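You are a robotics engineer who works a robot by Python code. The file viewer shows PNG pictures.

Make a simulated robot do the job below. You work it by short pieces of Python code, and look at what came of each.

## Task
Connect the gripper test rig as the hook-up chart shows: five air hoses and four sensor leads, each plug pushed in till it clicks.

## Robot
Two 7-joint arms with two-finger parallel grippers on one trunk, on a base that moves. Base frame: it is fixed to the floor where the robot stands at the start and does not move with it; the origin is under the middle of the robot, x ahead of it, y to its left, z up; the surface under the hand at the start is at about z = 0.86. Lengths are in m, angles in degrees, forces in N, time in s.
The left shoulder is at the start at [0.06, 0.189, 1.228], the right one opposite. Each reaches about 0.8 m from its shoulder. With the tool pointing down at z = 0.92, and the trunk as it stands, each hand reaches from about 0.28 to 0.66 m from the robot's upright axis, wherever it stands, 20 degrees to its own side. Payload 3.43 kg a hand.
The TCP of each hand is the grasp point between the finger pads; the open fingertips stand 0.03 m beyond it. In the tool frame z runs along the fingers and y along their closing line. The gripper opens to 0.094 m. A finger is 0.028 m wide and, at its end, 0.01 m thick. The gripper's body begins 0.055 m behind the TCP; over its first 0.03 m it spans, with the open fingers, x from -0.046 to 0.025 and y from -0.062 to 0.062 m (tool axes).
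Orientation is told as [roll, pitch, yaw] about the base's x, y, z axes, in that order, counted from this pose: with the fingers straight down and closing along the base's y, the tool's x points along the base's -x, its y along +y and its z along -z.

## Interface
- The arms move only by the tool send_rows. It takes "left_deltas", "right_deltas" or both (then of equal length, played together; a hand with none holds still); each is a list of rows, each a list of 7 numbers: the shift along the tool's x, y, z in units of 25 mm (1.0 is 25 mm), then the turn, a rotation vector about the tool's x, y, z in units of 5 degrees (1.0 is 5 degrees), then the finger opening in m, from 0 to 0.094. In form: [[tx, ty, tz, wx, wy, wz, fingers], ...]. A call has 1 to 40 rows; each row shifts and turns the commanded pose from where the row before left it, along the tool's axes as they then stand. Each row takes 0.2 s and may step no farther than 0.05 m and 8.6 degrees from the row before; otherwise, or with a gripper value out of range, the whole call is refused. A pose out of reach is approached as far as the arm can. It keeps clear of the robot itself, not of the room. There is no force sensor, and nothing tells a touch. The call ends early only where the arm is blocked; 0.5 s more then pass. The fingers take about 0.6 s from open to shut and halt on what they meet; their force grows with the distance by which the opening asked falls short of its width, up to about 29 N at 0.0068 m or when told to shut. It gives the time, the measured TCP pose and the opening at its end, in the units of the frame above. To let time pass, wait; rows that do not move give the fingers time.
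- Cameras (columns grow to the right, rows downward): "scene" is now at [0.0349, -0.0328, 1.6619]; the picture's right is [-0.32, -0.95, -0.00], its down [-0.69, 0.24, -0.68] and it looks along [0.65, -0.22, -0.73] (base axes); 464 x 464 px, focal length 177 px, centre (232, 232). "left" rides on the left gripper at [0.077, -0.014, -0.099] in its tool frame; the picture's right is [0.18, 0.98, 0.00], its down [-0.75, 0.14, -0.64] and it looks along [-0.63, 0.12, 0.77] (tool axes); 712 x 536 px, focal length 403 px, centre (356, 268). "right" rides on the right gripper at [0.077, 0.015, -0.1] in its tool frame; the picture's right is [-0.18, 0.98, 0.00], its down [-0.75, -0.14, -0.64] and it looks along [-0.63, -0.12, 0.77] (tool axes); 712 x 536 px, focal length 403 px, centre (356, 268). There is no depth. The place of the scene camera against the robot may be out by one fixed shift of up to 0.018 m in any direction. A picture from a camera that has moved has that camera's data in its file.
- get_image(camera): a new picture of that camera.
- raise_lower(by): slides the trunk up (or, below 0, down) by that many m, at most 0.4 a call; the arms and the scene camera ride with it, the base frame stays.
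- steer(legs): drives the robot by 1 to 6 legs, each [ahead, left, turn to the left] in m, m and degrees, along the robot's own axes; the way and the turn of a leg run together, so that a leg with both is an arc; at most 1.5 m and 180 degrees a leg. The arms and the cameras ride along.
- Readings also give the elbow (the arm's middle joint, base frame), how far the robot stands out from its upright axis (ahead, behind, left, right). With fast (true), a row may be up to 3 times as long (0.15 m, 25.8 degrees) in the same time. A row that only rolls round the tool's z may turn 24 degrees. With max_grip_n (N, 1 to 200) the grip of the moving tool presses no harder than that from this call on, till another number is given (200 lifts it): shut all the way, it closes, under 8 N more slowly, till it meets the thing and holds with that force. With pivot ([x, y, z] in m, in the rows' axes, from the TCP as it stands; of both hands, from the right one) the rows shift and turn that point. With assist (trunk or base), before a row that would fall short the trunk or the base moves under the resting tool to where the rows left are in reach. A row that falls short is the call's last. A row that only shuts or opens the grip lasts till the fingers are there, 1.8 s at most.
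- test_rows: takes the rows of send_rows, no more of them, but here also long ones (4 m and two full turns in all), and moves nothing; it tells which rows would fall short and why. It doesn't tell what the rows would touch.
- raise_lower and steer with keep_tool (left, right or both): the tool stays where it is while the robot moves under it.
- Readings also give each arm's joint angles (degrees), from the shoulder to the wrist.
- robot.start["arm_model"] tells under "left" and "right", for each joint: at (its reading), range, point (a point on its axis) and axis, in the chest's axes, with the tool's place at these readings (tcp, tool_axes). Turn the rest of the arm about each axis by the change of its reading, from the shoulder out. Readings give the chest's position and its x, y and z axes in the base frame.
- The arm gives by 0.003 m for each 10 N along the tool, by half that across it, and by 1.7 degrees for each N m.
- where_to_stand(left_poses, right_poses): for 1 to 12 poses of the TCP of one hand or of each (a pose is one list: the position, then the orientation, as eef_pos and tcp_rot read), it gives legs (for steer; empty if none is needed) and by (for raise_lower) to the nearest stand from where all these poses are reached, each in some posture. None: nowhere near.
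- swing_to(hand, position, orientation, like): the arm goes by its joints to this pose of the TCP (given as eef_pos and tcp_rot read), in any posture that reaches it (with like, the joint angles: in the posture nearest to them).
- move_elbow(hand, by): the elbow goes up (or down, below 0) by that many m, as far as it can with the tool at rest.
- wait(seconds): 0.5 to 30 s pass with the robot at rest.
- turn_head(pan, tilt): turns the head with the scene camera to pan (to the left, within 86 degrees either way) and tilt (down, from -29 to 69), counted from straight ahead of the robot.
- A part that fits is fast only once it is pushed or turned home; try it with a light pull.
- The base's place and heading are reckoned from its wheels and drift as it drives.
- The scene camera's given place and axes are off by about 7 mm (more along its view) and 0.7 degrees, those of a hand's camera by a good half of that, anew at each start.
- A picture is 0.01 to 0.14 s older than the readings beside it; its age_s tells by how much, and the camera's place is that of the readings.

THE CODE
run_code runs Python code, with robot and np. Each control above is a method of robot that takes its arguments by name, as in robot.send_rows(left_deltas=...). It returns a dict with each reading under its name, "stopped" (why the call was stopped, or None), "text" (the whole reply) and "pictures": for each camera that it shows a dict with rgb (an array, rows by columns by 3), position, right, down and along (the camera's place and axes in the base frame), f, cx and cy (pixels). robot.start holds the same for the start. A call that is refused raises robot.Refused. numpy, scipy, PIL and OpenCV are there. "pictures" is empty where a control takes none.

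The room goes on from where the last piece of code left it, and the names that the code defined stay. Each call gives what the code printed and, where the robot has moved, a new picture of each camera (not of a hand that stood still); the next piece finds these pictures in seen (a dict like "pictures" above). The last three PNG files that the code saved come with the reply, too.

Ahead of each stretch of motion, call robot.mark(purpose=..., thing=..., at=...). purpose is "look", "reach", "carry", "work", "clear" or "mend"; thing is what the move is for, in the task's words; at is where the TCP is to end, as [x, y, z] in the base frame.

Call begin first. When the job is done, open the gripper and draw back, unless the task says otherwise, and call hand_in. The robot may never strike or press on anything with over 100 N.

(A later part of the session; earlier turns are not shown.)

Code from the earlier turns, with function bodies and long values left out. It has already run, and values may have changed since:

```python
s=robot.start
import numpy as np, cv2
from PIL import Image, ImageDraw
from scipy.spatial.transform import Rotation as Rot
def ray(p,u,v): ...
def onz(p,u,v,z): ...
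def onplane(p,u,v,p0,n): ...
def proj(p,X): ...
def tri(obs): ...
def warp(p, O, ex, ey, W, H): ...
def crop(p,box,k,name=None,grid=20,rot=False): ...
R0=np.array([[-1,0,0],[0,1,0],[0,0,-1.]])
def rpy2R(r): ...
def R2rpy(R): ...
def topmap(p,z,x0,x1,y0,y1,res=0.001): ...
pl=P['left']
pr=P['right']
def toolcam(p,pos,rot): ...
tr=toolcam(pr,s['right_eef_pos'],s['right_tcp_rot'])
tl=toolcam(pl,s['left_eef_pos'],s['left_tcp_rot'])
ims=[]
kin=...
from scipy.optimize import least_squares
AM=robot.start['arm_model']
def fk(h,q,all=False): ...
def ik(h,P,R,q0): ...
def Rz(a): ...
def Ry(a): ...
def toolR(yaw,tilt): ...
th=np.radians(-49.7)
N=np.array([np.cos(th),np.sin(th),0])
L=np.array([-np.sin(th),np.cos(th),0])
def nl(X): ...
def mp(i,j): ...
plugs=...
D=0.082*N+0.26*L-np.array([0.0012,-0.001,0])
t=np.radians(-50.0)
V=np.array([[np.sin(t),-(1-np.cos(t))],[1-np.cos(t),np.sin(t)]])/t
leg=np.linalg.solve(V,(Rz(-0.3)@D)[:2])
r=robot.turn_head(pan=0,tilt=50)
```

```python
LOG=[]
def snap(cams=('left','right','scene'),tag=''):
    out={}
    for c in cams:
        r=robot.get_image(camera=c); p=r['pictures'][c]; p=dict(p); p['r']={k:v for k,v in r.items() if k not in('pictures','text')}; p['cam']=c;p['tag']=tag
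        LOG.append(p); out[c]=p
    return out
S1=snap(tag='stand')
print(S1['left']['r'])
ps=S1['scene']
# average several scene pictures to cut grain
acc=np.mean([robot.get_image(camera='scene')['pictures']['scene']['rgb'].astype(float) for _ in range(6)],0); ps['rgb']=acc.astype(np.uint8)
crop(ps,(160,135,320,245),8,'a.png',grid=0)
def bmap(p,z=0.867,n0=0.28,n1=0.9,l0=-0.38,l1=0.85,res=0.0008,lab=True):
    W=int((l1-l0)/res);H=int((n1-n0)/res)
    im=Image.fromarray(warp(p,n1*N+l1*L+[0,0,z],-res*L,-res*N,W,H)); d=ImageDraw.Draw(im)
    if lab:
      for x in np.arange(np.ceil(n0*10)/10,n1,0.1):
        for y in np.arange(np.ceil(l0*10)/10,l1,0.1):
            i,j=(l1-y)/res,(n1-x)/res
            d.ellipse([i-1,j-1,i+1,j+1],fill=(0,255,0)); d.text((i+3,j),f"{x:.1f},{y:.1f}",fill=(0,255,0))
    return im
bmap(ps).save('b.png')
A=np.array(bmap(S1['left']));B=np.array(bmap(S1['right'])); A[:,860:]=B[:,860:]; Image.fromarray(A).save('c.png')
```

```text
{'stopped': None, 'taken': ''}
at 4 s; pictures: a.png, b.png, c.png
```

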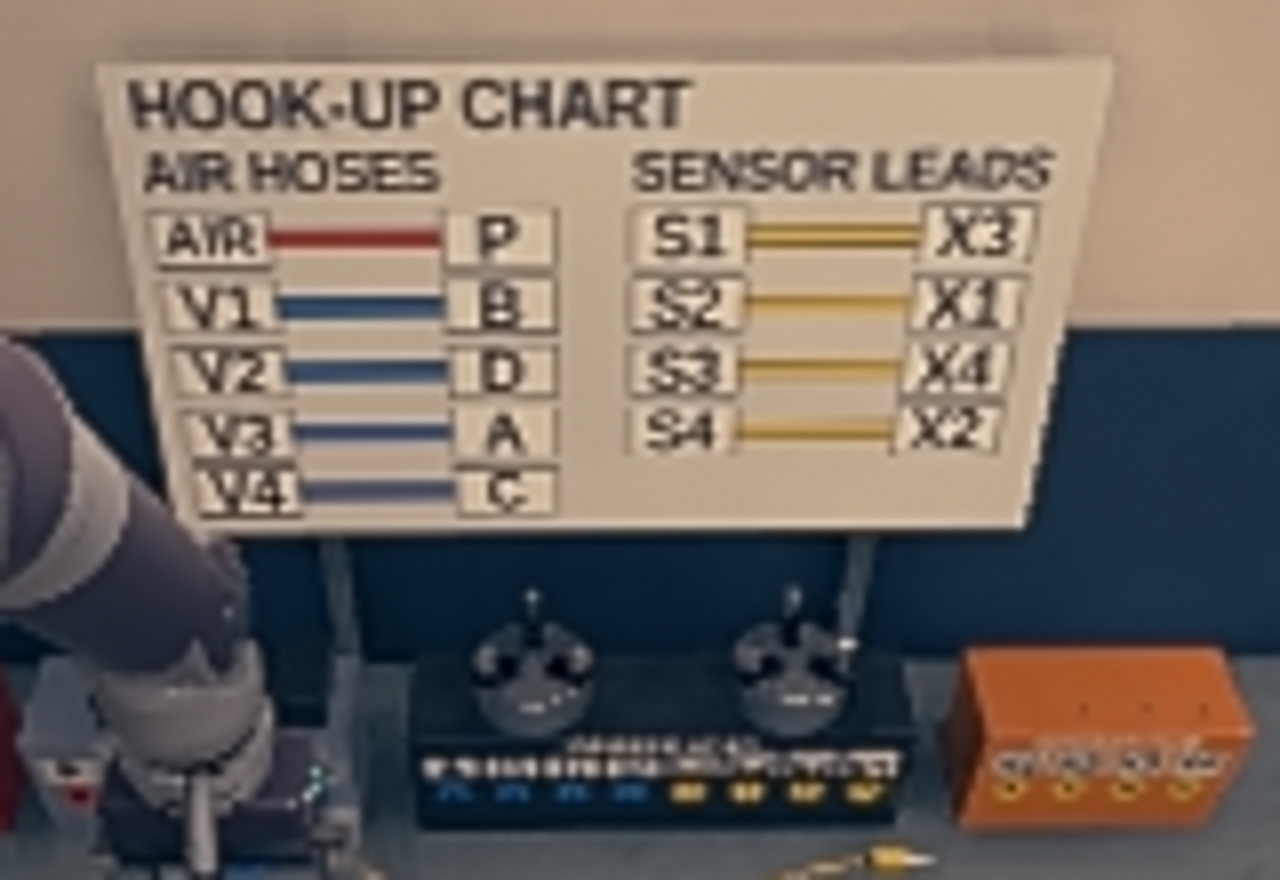

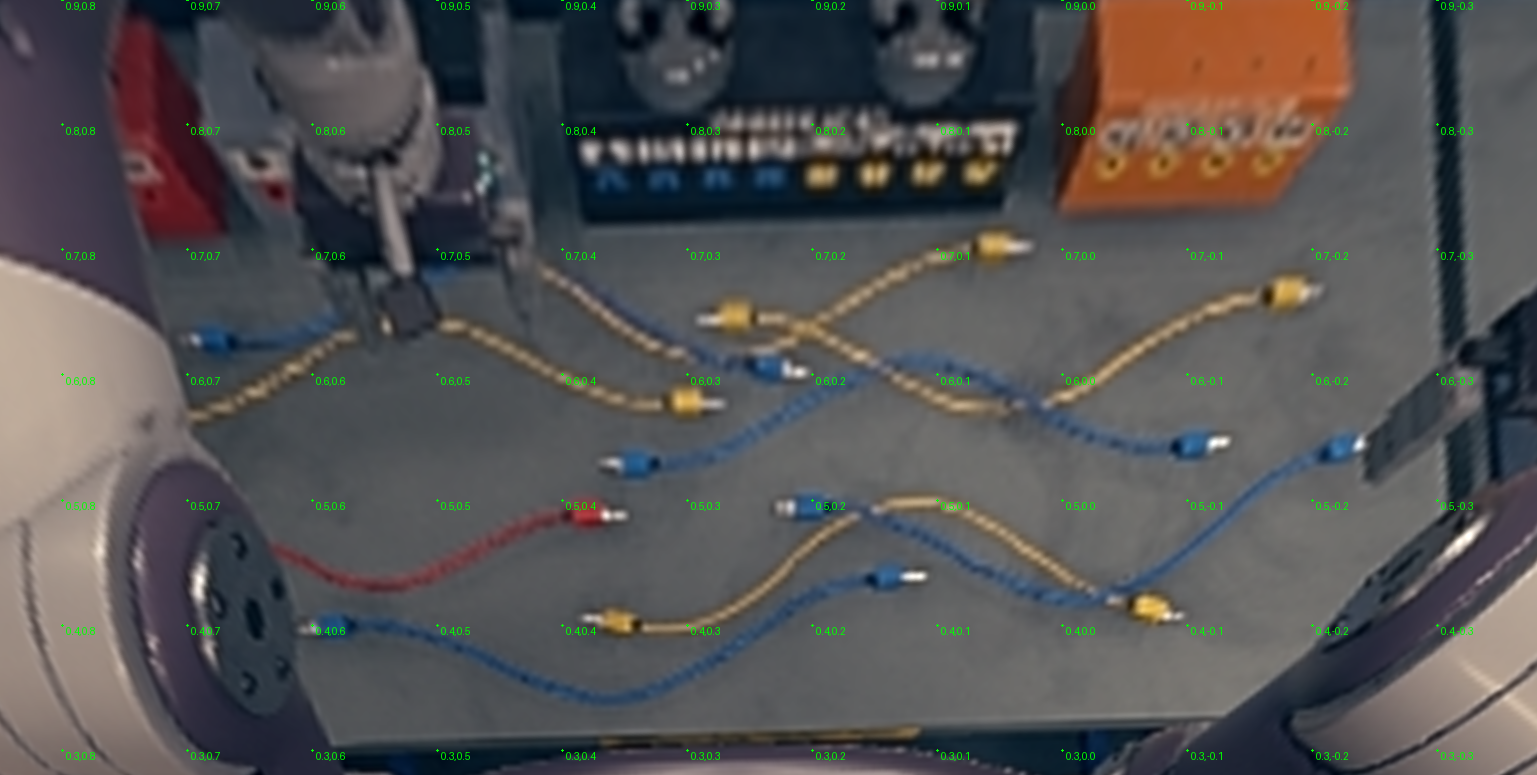

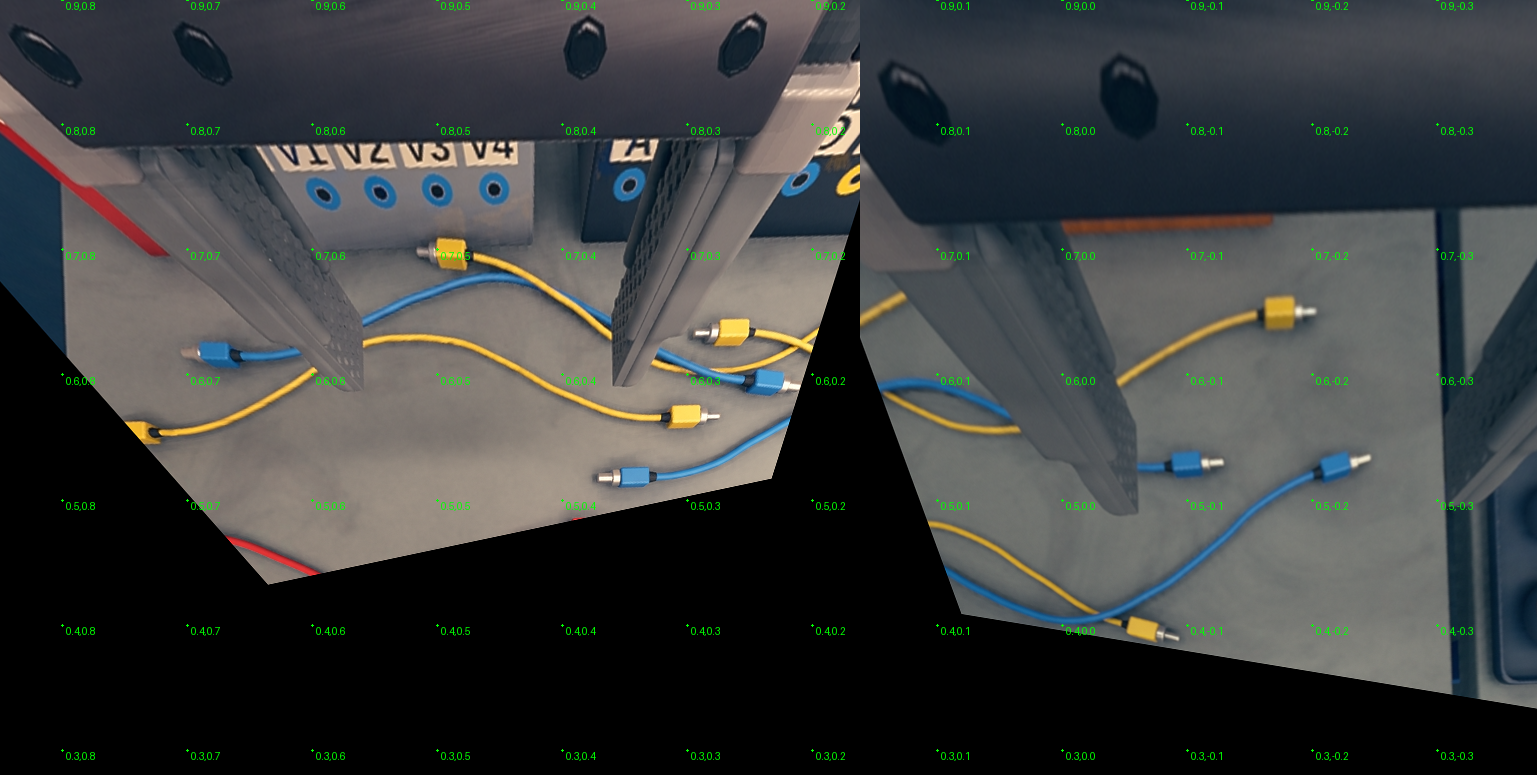

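```python
r0=robot.turn_head.__doc__ if False else None
print(r['text'] if 'text' in r else '')
for h,pos,rot in (('left',[0.6761,-0.1123,1.0456],[0.1,0.1,-48.5]),('right',[0.1376,-0.4217,1.0994],[-0.1,0.1,-48.4])):
    t=toolcam(S1[h],pos,rot); print(h,{k:np.round(t[k],4) for k in('position','right','down','along')}, S1[h]['position'],seen[h]['position'])
def avg(c,n=4):
    ps_=[robot.get_image(camera=c)['pictures'][c] for _ in range(n)]
    p=dict(ps_[0]); p['rgb']=np.mean([q['rgb'].astype(float) for q in ps_],0).round().astype(np.uint8); p['cam']=c
    return p
S1['left']=avg('left');S1['right']=avg('right')
crop(S1['left'],(0,10,420,350),3,'a.png')
crop(S1['left'],(400,170,712,400),4,'b.png')
crop(S1['right'],(150,0,712,340),2,'c.png')
```

```text
time_s: 4.3
left_eef_pos: [0.6761, -0.1123, 1.0456]
left_tcp_rot: [0.1, 0.1, -48.5]
left_opening: 0.0937
left_joint angles: [-2.1, 25.1, 21.4, 99.2, -0.1, 34.3, 2.2]
left_elbow: [0.563, 0.0286, 1.4551]
right_eef_pos: [0.1376, -0.4217, 1.0994]
right_tcp_rot: [-0.1, 0.1, -48.4]
right_opening: 0.0938
right_joint angles: [43.0, 18.5, 12.7, 110.5, -0.1, 38.2, -43.0]
right_elbow: [0.142, -0.2269, 1.4951]
trunk travel left (down, up): [-0.8, 0.19]
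robot x, y, heading: [0.2464, 0.1078, -48.4]
stands out: [0.495, 0.265, 0.262, 0.496]
chest position: [0.2479, 0.1049, 1.2282]
chest axes: [[0.6636, -0.7481, -0.0015], [0.7481, 0.6636, 0.0007], [0.0004, -0.0016, 1.0]]
head pan, tilt: [0.0, 50.1]
left {'position': array([ 0.078 , -0.0137, -0.0995]), 'right': array([1.858e-01, 9.826e-01, 1.000e-04]), 'down': array([-0.7532,  0.1426, -0.6422]), 'along': array([-0.631 ,  0.1192,  0.7666])} [ 0.6141 -0.0632  1.1452] [ 0.6141 -0.0632  1.1452]
right {'position': array([ 0.0772,  0.0149, -0.0993]), 'right': array([-1.847e-01,  9.828e-01, -9.000e-04]), 'down': array([-0.7527, -0.1421, -0.6429]), 'along': array([-0.6319, -0.1181,  0.766 ])} [ 0.0977 -0.3541  1.1988] [ 0.0977 -0.3541  1.1988]
at 4 s; pictures: a.png, b.png, c.png
```

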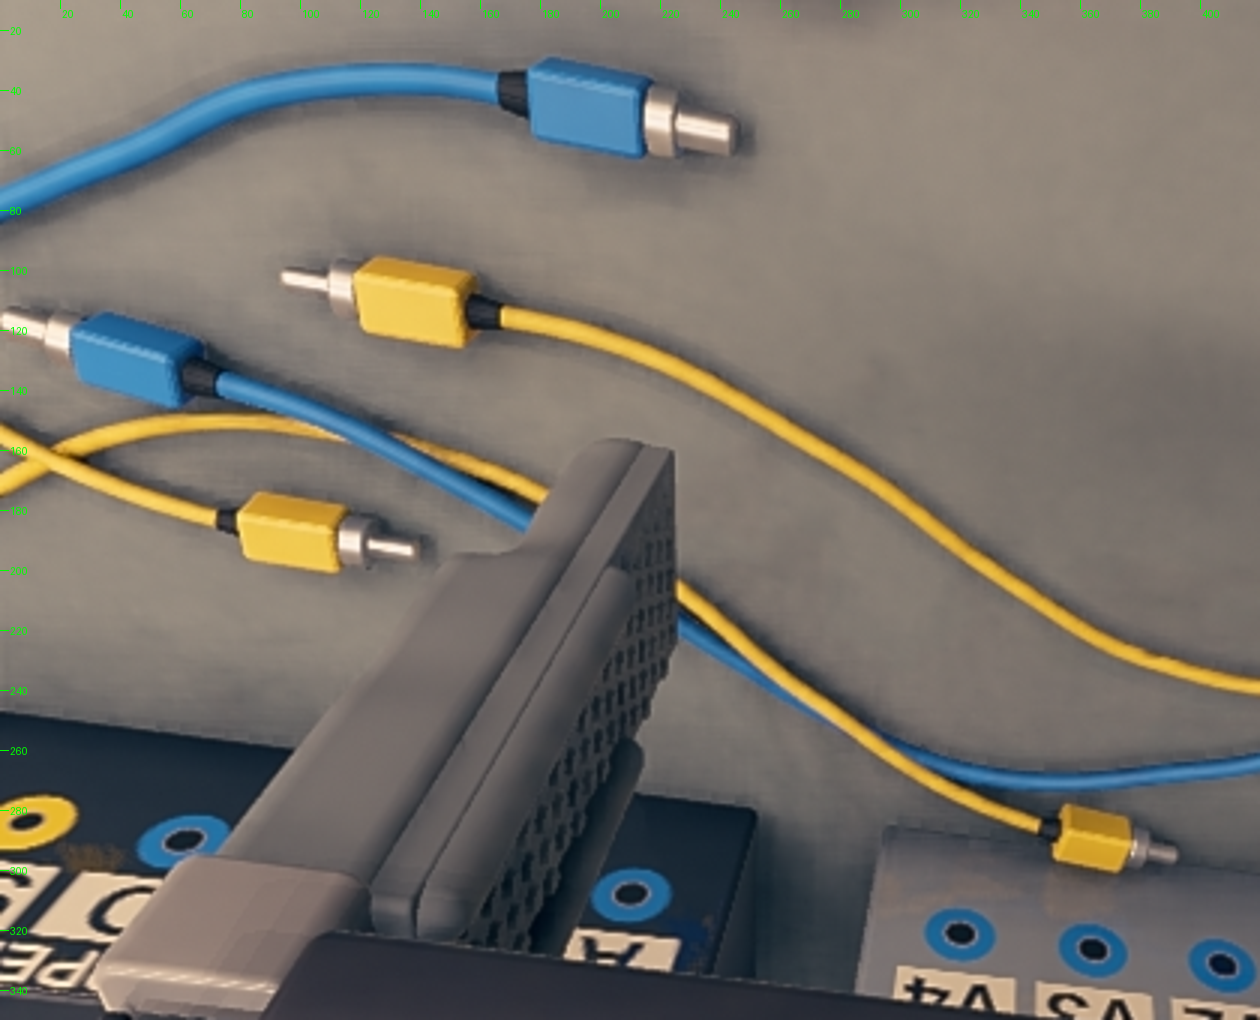

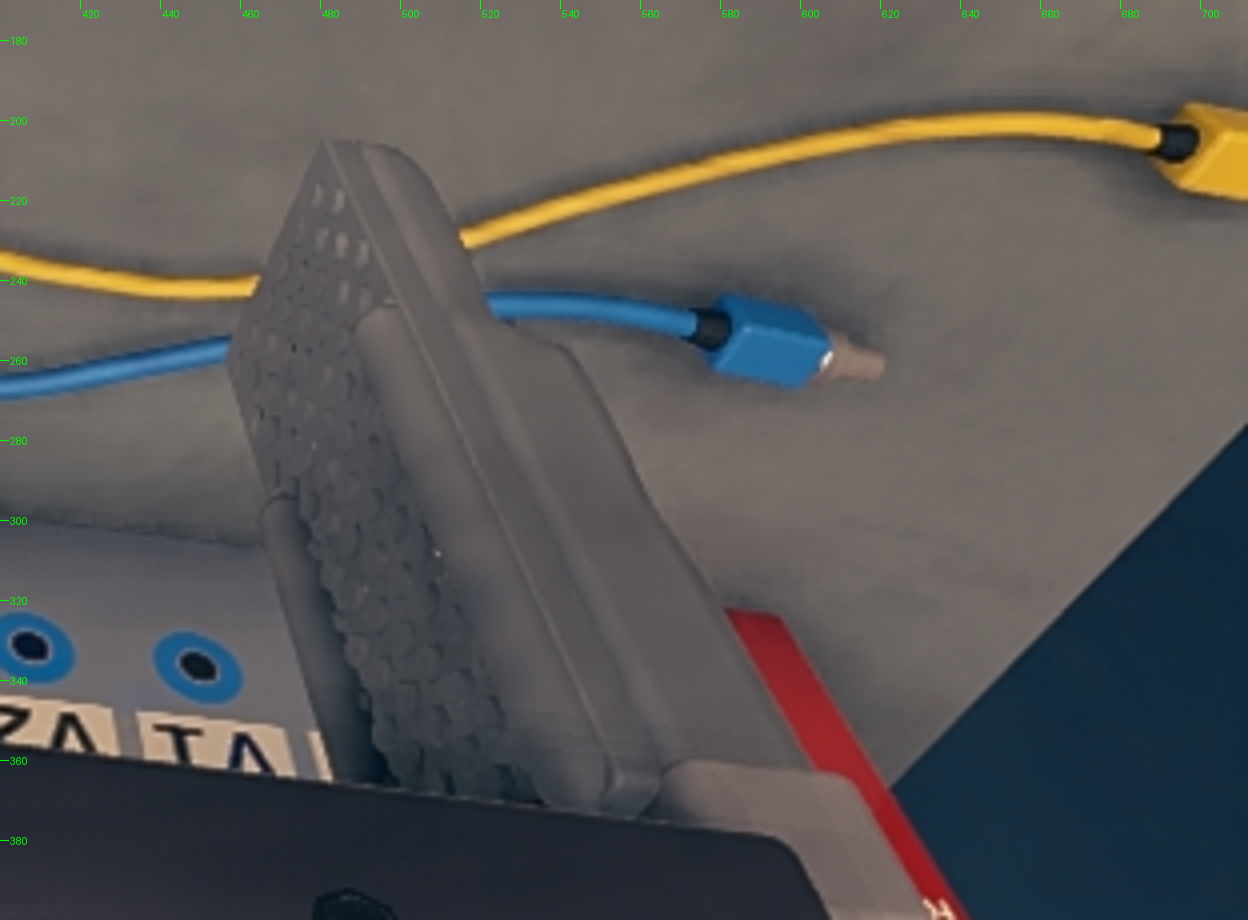

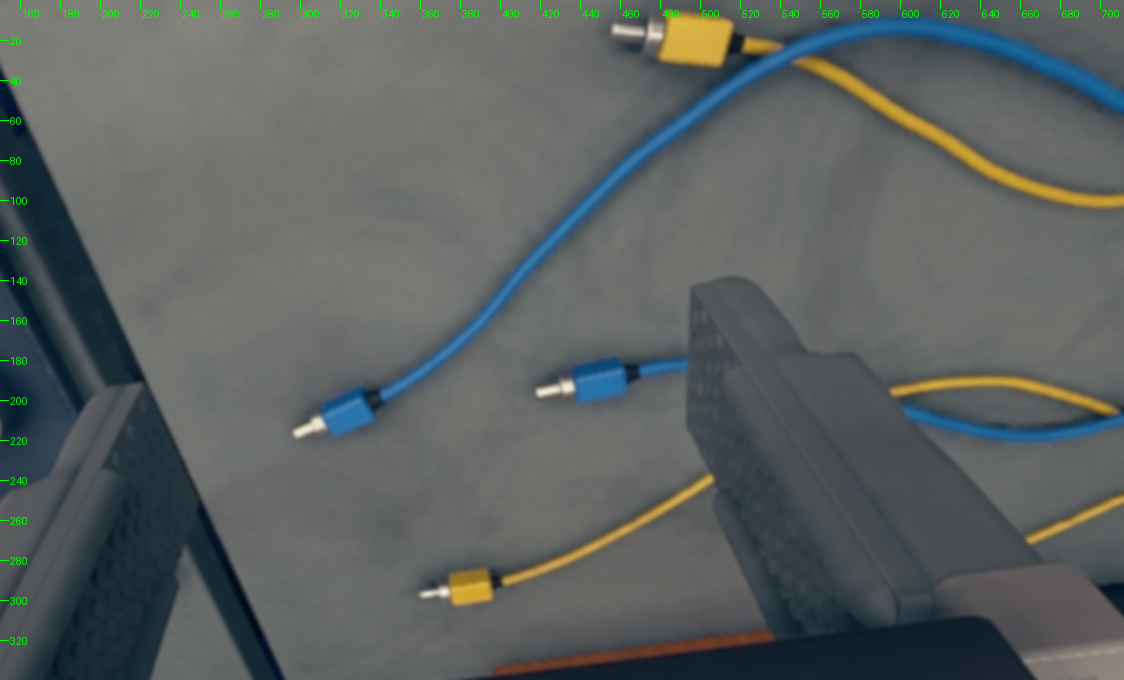

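```python
HD=-48.3
RW=Rz(HD); N=RW[:,0]; L=RW[:,1]
def nomRc(sg):
    # columns right, down, along in the tool frame
    a=np.array([-0.6312,sg*0.1182,0.7666]);r_=np.array([sg*0.184,0.983,0.0]);r_/=np.linalg.norm(r_);a-=r_*(a@r_);a/=np.linalg.norm(a)
    return np.stack([r_,np.cross(a,r_),a],1)
NOM={'left':(np.array([0.077,-0.0143,-0.0993]),nomRc(1)),'right':(np.array([0.077,0.0145,-0.0993]),nomRc(-1))}
def toolpose(p):
    Rc=np.stack([p['right'],p['down'],p['along']],1); U,_,Vt=np.linalg.svd(Rc); Rc=U@Vt
    t,Rn=NOM[p['cam']]; R=Rc@Rn.T; P=np.array(p['position'])-R@t
    return RW.T@P,RW.T@R
CAL={'left':np.zeros(6),'right':np.zeros(6)}
def camT(h,c=None):
    c=CAL[h] if c is None else c
    t,Rn=NOM[h]; return t+c[:3],Rot.from_rotvec(c[3:]).as_matrix()@Rn
def mk(p,P,R,c=None):
    t,Rc=camT(p['cam'],c); Rc=R@Rc
    return dict(position=P+R@t,right=Rc[:,0],down=Rc[:,1],along=Rc[:,2],f=p['f'],cx=p['cx'],cy=p['cy'],rgb=p['rgb'],cam=p['cam'])
def W(p,c=None):
    if p['cam']=='scene':
        q=dict(p)
        for k in('position','right','down','along'): q[k]=RW.T@np.array(p[k])
        return q
    return mk(p,*toolpose(p),c)
def T(p,c=None): return mk(p,np.zeros(3),np.eye(3),c)
ims=[]
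pts={'left':[(224.5,159.5),(225,225),(481,205),(456.5,260),(130,364),(243,377),(490,404),(582,413)],'right':[(221,191),(248,250),(495.5,142.5),(493.5,212),(99,417),(203,404),(487,372),(619,357)]}
rows=[]
for h in pts:
    row=[]
    for u,v in pts[h]:
        b=(int(u)-18,int(v)-18,int(u)+18,int(v)+18)
        im=Image.fromarray(np.clip((S1[h]['rgb']/255.)**0.6*255,0,255).astype(np.uint8)).crop(b).resize((360,360),Image.BICUBIC); d=ImageDraw.Draw(im)
        i,j=(u-b[0])*10,(v-b[1])*10; d.ellipse([i-2,j-2,i+2,j+2],fill=(255,0,0)); row.append(np.array(im))
    rows.append(np.hstack(row[:4]));rows.append(np.hstack(row[4:]))
Image.fromarray(np.vstack(rows)).save('a.png')
```

```text
at 4 s; pictures: a.png
```

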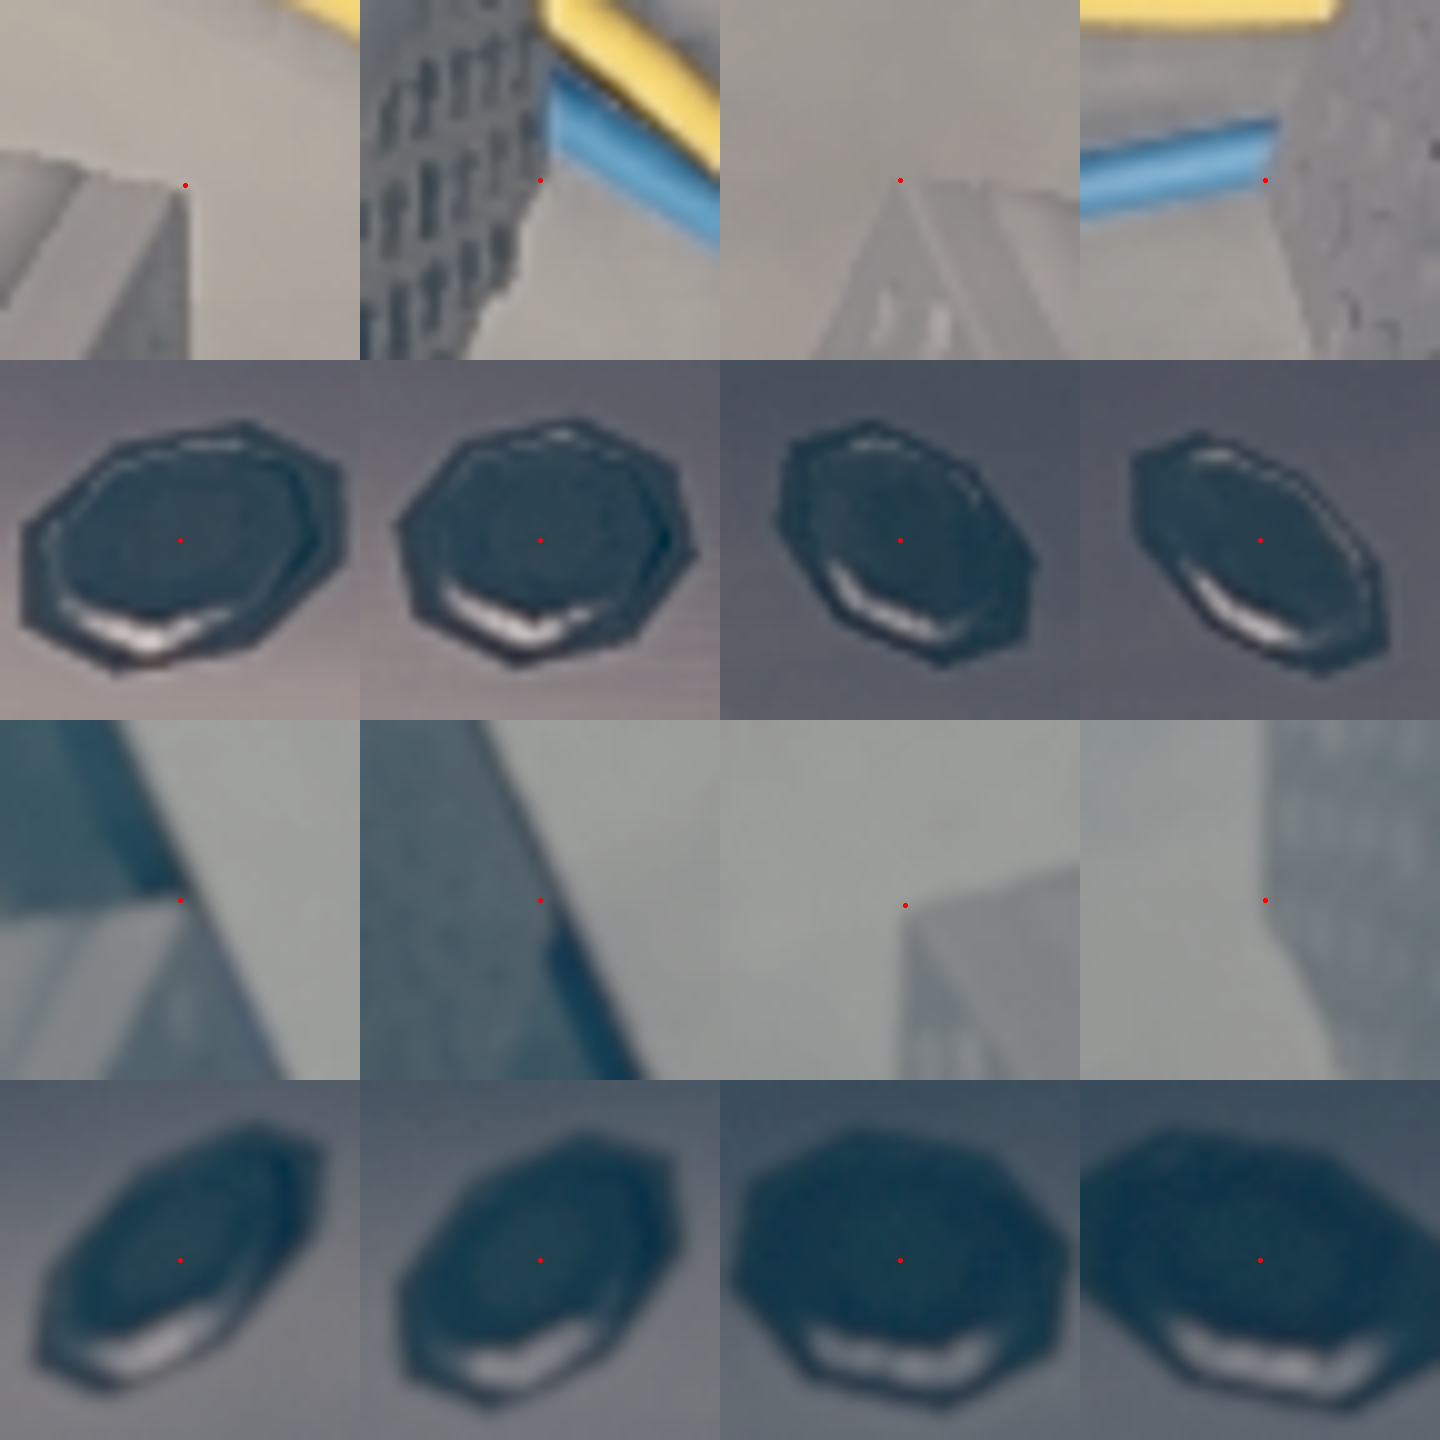

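```python
FP={'left':[(224.8,159.7),(225.8,225.5),(481,204.6),(456.2,260),(130.3,364.7),(243.6,377.3),(490.7,404.4),(582,414.4)],'right':[(221.6,189.9),(249.5,251),(495.5,142.6),(493.3,214),(99,416.8),(203,405),(487,372.8),(619.5,358)]}
def fingerres(cal,g):
    xs,zs,y1,y2,xw,zt,yo,xc=g
    X=np.array([[xc+xw,-yo,zt],[xc-xw,-yo,zt],[xc+xw,yo,zt],[xc-xw,yo,zt],[xs,-y2,zs],[xs,-y1,zs],[xs,y1,zs],[xs,y2,zs]])
    out=[]
    for h in FP:
        e=proj(T(S1[h],cal[h]),X)-np.array(FP[h]); out.append((e/np.array([.6,1,.6,1,.4,.4,.4,.4])[:,None]).ravel())
    out.append([(xw-0.0137)/0.0005,(zt-0.03)/0.0007,(yo-0.0469)/0.0003,xc/0.0003,(xs-0.025)/0.005,(zs+0.06)/0.02])
    for h in FP: out.append(cal[h]/np.array([.003]*3+[np.radians(.35)]*3))
    return np.concatenate(out)
g0=np.array([0.025,-0.06,0.02,0.04,0.0137,0.03,0.0469,0])
rs=least_squares(lambda x:fingerres({'left':x[:6],'right':x[6:12]},x[12:]),np.r_[np.zeros(12),g0],x_scale=1e-3)
sd=np.sqrt(np.diag(np.linalg.inv(rs.jac.T@rs.jac)))
np.set_printoptions(precision=4,suppress=True,linewidth=160)
print(rs.x[:6],rs.x[6:12],rs.x[12:]);print(sd);print(np.round(rs.fun,1))
CAL['left']=rs.x[:6].copy();CAL['right']=rs.x[6:12].copy();G0=rs.x[12:].copy()
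def bmap(p,z=0.867,n0=0.28,n1=0.8,l0=-0.35,l1=0.82,res=0.0008,lab=0.1):
    Wd=int((l1-l0)/res);H=int((n1-n0)/res)
    im=Image.fromarray(warp(p,[n1,l1,z],[0,-res,0],[-res,0,0],Wd,H)); d=ImageDraw.Draw(im)
    if lab:
      for x in np.arange(np.ceil(n0/lab)*lab,n1,lab):
        for y in np.arange(np.ceil(l0/lab)*lab,l1,lab):
            i,j=(l1-y)/res,(n1-x)/res
            d.ellipse([i-1,j-1,i+1,j+1],fill=(0,255,0)); d.text((i+3,j),f"{x:.2f},{y:.2f}",fill=(0,255,0))
    return im
bmap(W(S1['scene'])).save('b.png')
A=np.array(bmap(W(S1['left'])));B=np.array(bmap(W(S1['right']))); A[:,830:]=B[:,830:]; Image.fromarray(A).save('c.png')
print(toolpose(S1['left']),toolpose(S1['right']))
```

```text
[ 0.0045  0.0005 -0.0018  0.0001  0.0035 -0.0044] [-0.003  -0.0027  0.0033 -0.0039 -0.0021  0.0019] [ 0.0238 -0.0623  0.0212  0.0387  0.0137  0.0299  0.0469 -0.    ]
[0.0008 0.0004 0.001  0.0016 0.0042 0.0021 0.0007 0.0003 0.001  0.0014 0.0042 0.0019 0.0009 0.001  0.0003 0.0006 0.0001 0.0007 0.0003 0.0003]
[-0.1  0.3  0.1 -0.3  0.3 -0.6 -0.3  0.6 -0.   0.2  0.2 -0.2 -0.4 -0.1  0.3  0.1  0.3  1.2 -0.1  0.5 -0.1 -0.8 -0.3 -0.8 -0.4 -0.5  0.2 -0.3  0.6  0.4 -0.4
  0.3  0.1 -0.1  0.  -0.  -0.2 -0.1  1.5  0.2 -0.6  0.   0.6 -0.7 -1.  -0.9  1.1 -0.6 -0.3  0.3]
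(array([0.5326, 0.4308, 1.0458]), array([[-1.    ,  0.0016, -0.0017],
       [ 0.0016,  1.    ,  0.0016],
       [ 0.0017,  0.0016, -1.    ]])) (array([ 0.4063, -0.1774,  1.0995]), array([[-1.    ,  0.0025, -0.0007],
       [ 0.0025,  1.    , -0.001 ],
       [ 0.0007, -0.001 , -1.    ]]))
at 4 s; pictures: b.png, c.png
```

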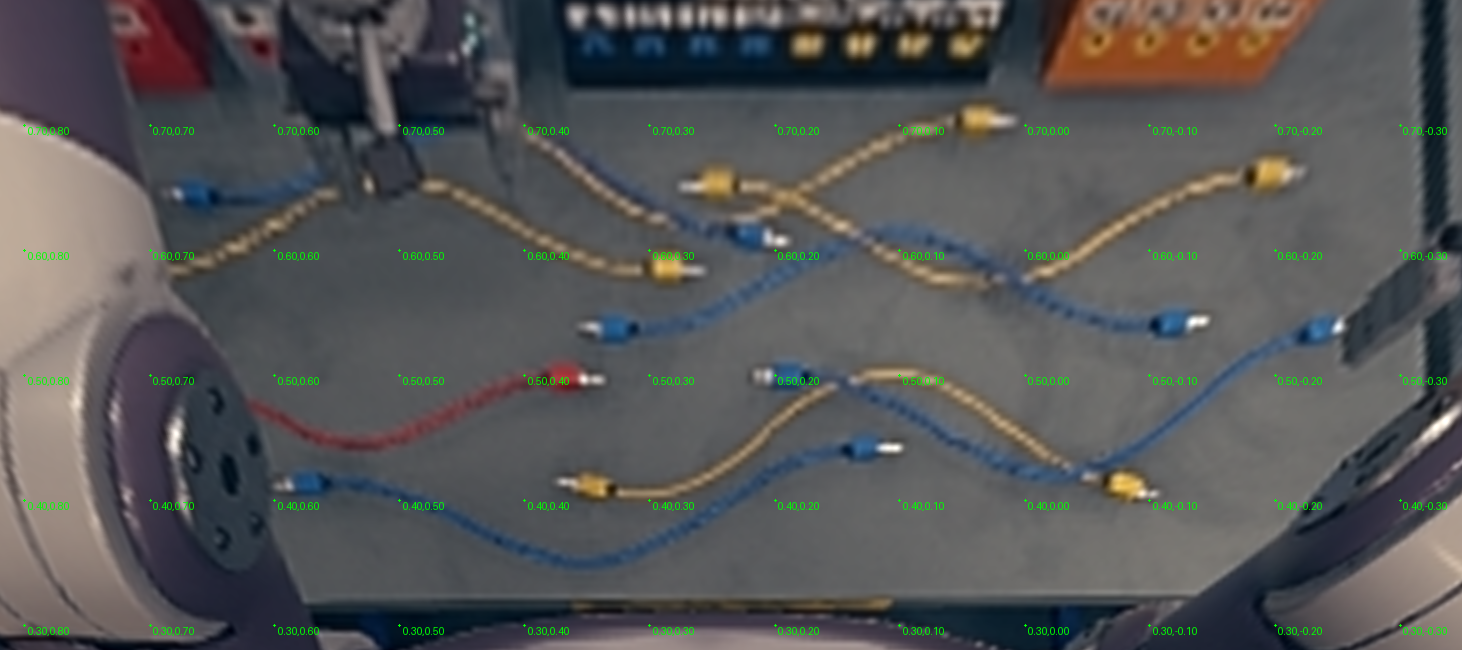

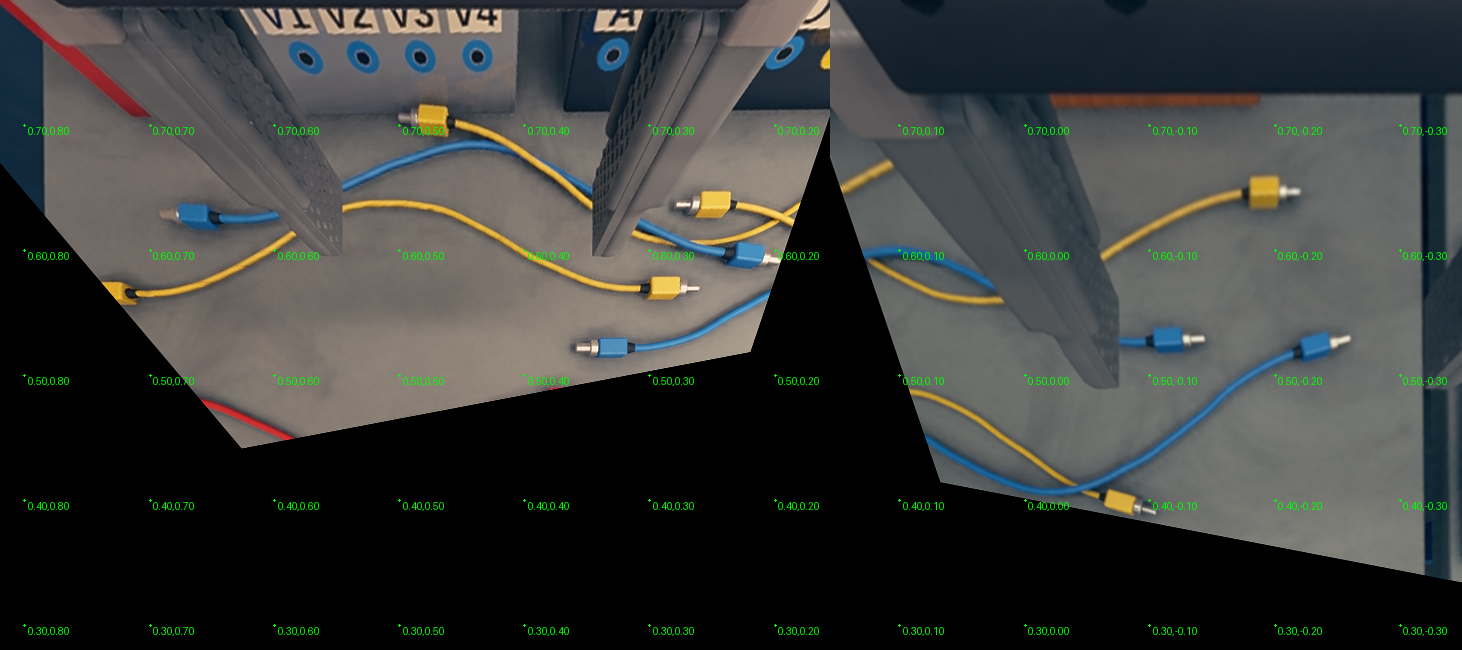

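```python
wl=W(S1['left'])
def blob(p,u,v,r=7):
    g=p['rgb'].astype(float).max(2); u0,v0=int(round(u)),int(round(v))
    sub=g[v0-r:v0+r+1,u0-r:u0+r+1]; yy,xx=np.mgrid[-r:r+1,-r:r+1]
    m=(xx**2+yy**2)<=r*r; lo=sub[m].min(); hi=np.percentile(sub[m],80)
    w=np.clip((lo+0.7*(hi-lo)-sub)/(0.4*(hi-lo)),0,1)*m
    return u0+0.5+(w*xx).sum()/w.sum(), v0+0.5+(w*yy).sum()/w.sum()
so={'V4':(320,321),'V3':(364.5,326),'V2':(407.5,331.5),'V1':(449.5,336),'A':(210.5,308),'D':(61.5,290),'S1':(8,283.5)}
print('base edge',onz(wl,296,285,.86),onz(wl,462,306,.86),onz(wl,250,279,.86),onz(wl,2,247,.86))
for k,(u,v) in so.items():
    u,v=blob(wl,u,v); print(k,round(u,1),round(v,1),onz(wl,u,v,0.90))
for nm,b in (('a',(0.50,0.60,0.27,0.37)),):
    pass
ims=[np.array(bmap(wl,z,0.505,0.66,0.19,0.38,0.00025,0.02)) for z in (0.8675,0.875)]
Image.fromarray(np.hstack(ims)).save('a.png')
CH=RW.T@np.array([0.2479,0.1049,1.2282]); print(CH)
for dn in (0,0.03):
  for tilt in (15,20,25):
    out=[]
    for h,l in (('left',0.70),('left',0.45),('left',0.17),('left',0.13),('left',0.09),('left',0.05),('right',0.33),('right',0.21),('right',-0.175)):
        R=toolR(0,tilt); P=np.array([0.712-0.017,l,0.90])-R[:,2]*0.026-CH-[dn,0,0]
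        q,e=ik(h,P,R,np.array(AM[h]['at'])); out.append(round(float(e),1))
    print(dn,tilt,out)
```

```text
base edge [0.7164 0.4096 0.86  ] [0.714 0.576 0.86 ] [0.7168 0.3661 0.86  ] [0.7191 0.1499 0.86  ]
V4 320.3 321.2 [0.719 0.436 0.9  ]
V3 364.5 326.5 [0.7186 0.4762 0.9   ]
V2 407.6 331.6 [0.7181 0.5165 0.9   ]
V1 449.7 336.7 [0.7177 0.5567 0.9   ]
A 210.4 308.1 [0.72   0.3402 0.9   ]
D 61.5 290.2 [0.7212 0.2194 0.9   ]
S1 9.0 283.9 [0.7216 0.179  0.9   ]
[0.0866 0.2549 1.2282]
0 15 [0.0, 0.0, 0.0, 0.3, 15.3, 32.4, 0.0, 0.0, 0.0]
0 20 [0.0, 0.0, 0.0, 0.0, 4.6, 22.7, 0.0, 0.0, 0.0]
0 25 [0.0, 0.0, 0.0, 0.0, 0.0, 13.6, 0.0, 0.0, 0.0]
0.03 15 [0.0, 0.0, 0.0, 0.0, 0.0, 16.3, 0.0, 0.0, 0.0]
0.03 20 [0.0, 0.0, 0.0, 0.0, 0.0, 6.3, 0.0, 0.0, 0.0]
0.03 25 [0.0, 0.0, 0.0, 0.0, 0.0, 0.0, 0.0, 0.0, 0.0]
at 4 s; pictures: a.png
```

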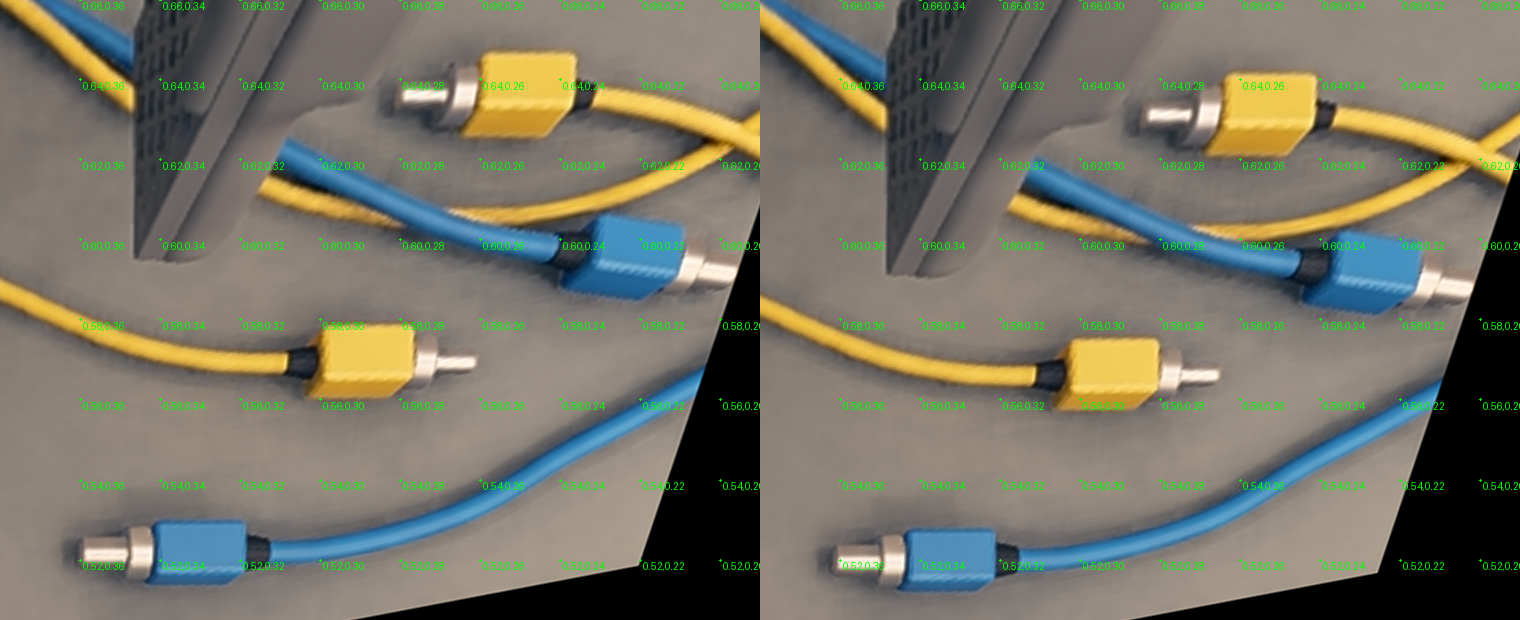

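```python
TILT=20
def basepose(P,R): return [float(x) for x in np.r_[RW@P,R2rpy(RW@R)]]
def gp(n,l,z,yaw,tilt=None):
    R=toolR(yaw,TILT if tilt is None else tilt); return np.array([n,l,z])-R[:,2]*0.026,R
LP=[gp(0.701,0.70,0.9,0),gp(0.701,0.059,0.9,0),gp(0.565,0.725,0.867,90),gp(0.398,0.345,0.867,85),gp(0.40,0.57,0.867,90),gp(0.488,0.19,0.867,90)]
RP=[gp(0.701,0.34,0.9,0),gp(0.701,-0.163,0.9,0),gp(0.43,0.13,0.867,-90),gp(0.398,-0.076,0.867,-105),gp(0.57,0.289,0.867,-90),gp(0.647,-0.19,0.867,-90)]
r=robot.where_to_stand(left_poses=[basepose(*x) for x in LP],right_poses=[basepose(*x) for x in RP]); print(r['text'])
def rowto(P0,R0_,P1,R1,g):
    return [float(x) for x in np.r_[R0_.T@(P1-P0)/0.025,np.degrees(Rot.from_matrix(R0_.T@R1).as_rotvec())/5,g]]
cur={h:toolpose(S1[h]) for h in('left','right')}
for dn,dl in((0.035,-0.055),):
  for h,PP in(('left',LP),('right',RP)):
    for P,R in PP:
        P=P-[dn,dl,0]
        Pm=P+[0,0,0.1]
        rows=[rowto(*cur[h],Pm,R,0.03),rowto(Pm,R,P,R,0.03)]
        r=robot.test_rows(**{h+'_deltas':rows}); print(h,P,r['text'][:400].replace('\n',' | '))
```

```text
legs: None
by: None
left [0.6571 0.755  0.9244] every row is in reach
left [0.6571 0.114  0.9244] every row is in reach
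left [0.53   0.7711 0.8914] every row is in reach
left [0.3622 0.3911 0.8914] every row is in reach
left [0.365  0.6161 0.8914] every row is in reach
left [0.453  0.2361 0.8914] every row is in reach
right [0.6571 0.395  0.9244] right hand would fall short: row 1, 2 (row 1: the arm would meet the other arm; short by 0.029 m and 1.0 degrees; no clear posture reaches the last pose from here; it does with the base 0.071 m ahead and 0.071 to the left; it does with the tool turned by [9.0, -11.0, 5.0] degrees about the base axes; with assist the robot looks for a place from which the rows are in reach)
right [ 0.6571 -0.108   0.9244] every row is in reach
right [0.395  0.1939 0.8914] every row is in reach
right [ 0.3653 -0.0124  0.8914] every row is in reach
right [0.535  0.3529 0.8914] right hand would fall short: row 1, 2 (row 1: the arm would meet the other arm; short by 0.063 m and 11.0 degrees; no clear posture reaches the last pose from here; it does with the base 0.071 m ahead and 0.071 to the left; it does with the tool turned by [20.0, -22.0, 0.0] degrees about the base axes; with assist the robot looks for a place from which the rows are in reach)
right [ 0.612  -0.1261  0.8914] every row is in reach
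at 4 s; pictures: scene
```

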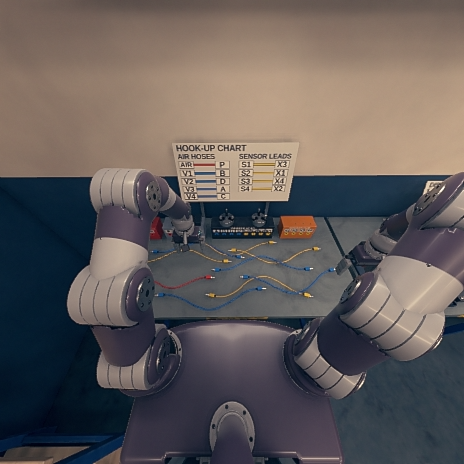

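```python
def mark(purpose,thing,P): robot.mark(purpose=purpose,thing=thing,at=[float(x) for x in RW@np.array(P)])
mark('reach','gripper test rig',cur['left'][0]+[0.038,-0.055,0])
r=robot.steer(legs=[[0.038,-0.055,0]]); print(r['text'])
S2={c:avg(c) for c in('left','right','scene')}
bmap(W(S2['scene'])).save('b.png')
A=np.array(bmap(W(S2['left'])));B=np.array(bmap(W(S2['right']))); A[:,900:]=B[:,900:]; Image.fromarray(A).save('c.png')
```

```text
time_s: 5.9
left_eef_pos: [0.6582, -0.1785, 1.0462]
left_tcp_rot: [0.1, 0.1, -48.5]
left_opening: 0.0937
left_joint angles: [-2.1, 25.0, 21.5, 99.3, -0.1, 34.2, 2.2]
left_elbow: [0.5442, -0.0373, 1.4549]
right_eef_pos: [0.1199, -0.4878, 1.0988]
right_tcp_rot: [0.0, 0.1, -48.5]
right_opening: 0.0938
right_joint angles: [43.1, 18.5, 12.7, 110.6, 0.0, 38.2, -43.1]
right_elbow: [0.1272, -0.2906, 1.4963]
trunk travel left (down, up): [-0.8, 0.19]
robot x, y, heading: [0.2292, 0.0409, -48.3]
stands out: [0.495, 0.253, 0.266, 0.496]
chest position: [0.2316, 0.039, 1.2274]
chest axes: [[0.6629, -0.7487, -0.0017], [0.7487, 0.6629, 0.0012], [0.0003, -0.0021, 1.0]]
head pan, tilt: [0.0, 50.1]
at 6 s; pictures: scene, right, left, b.png, c.png
```

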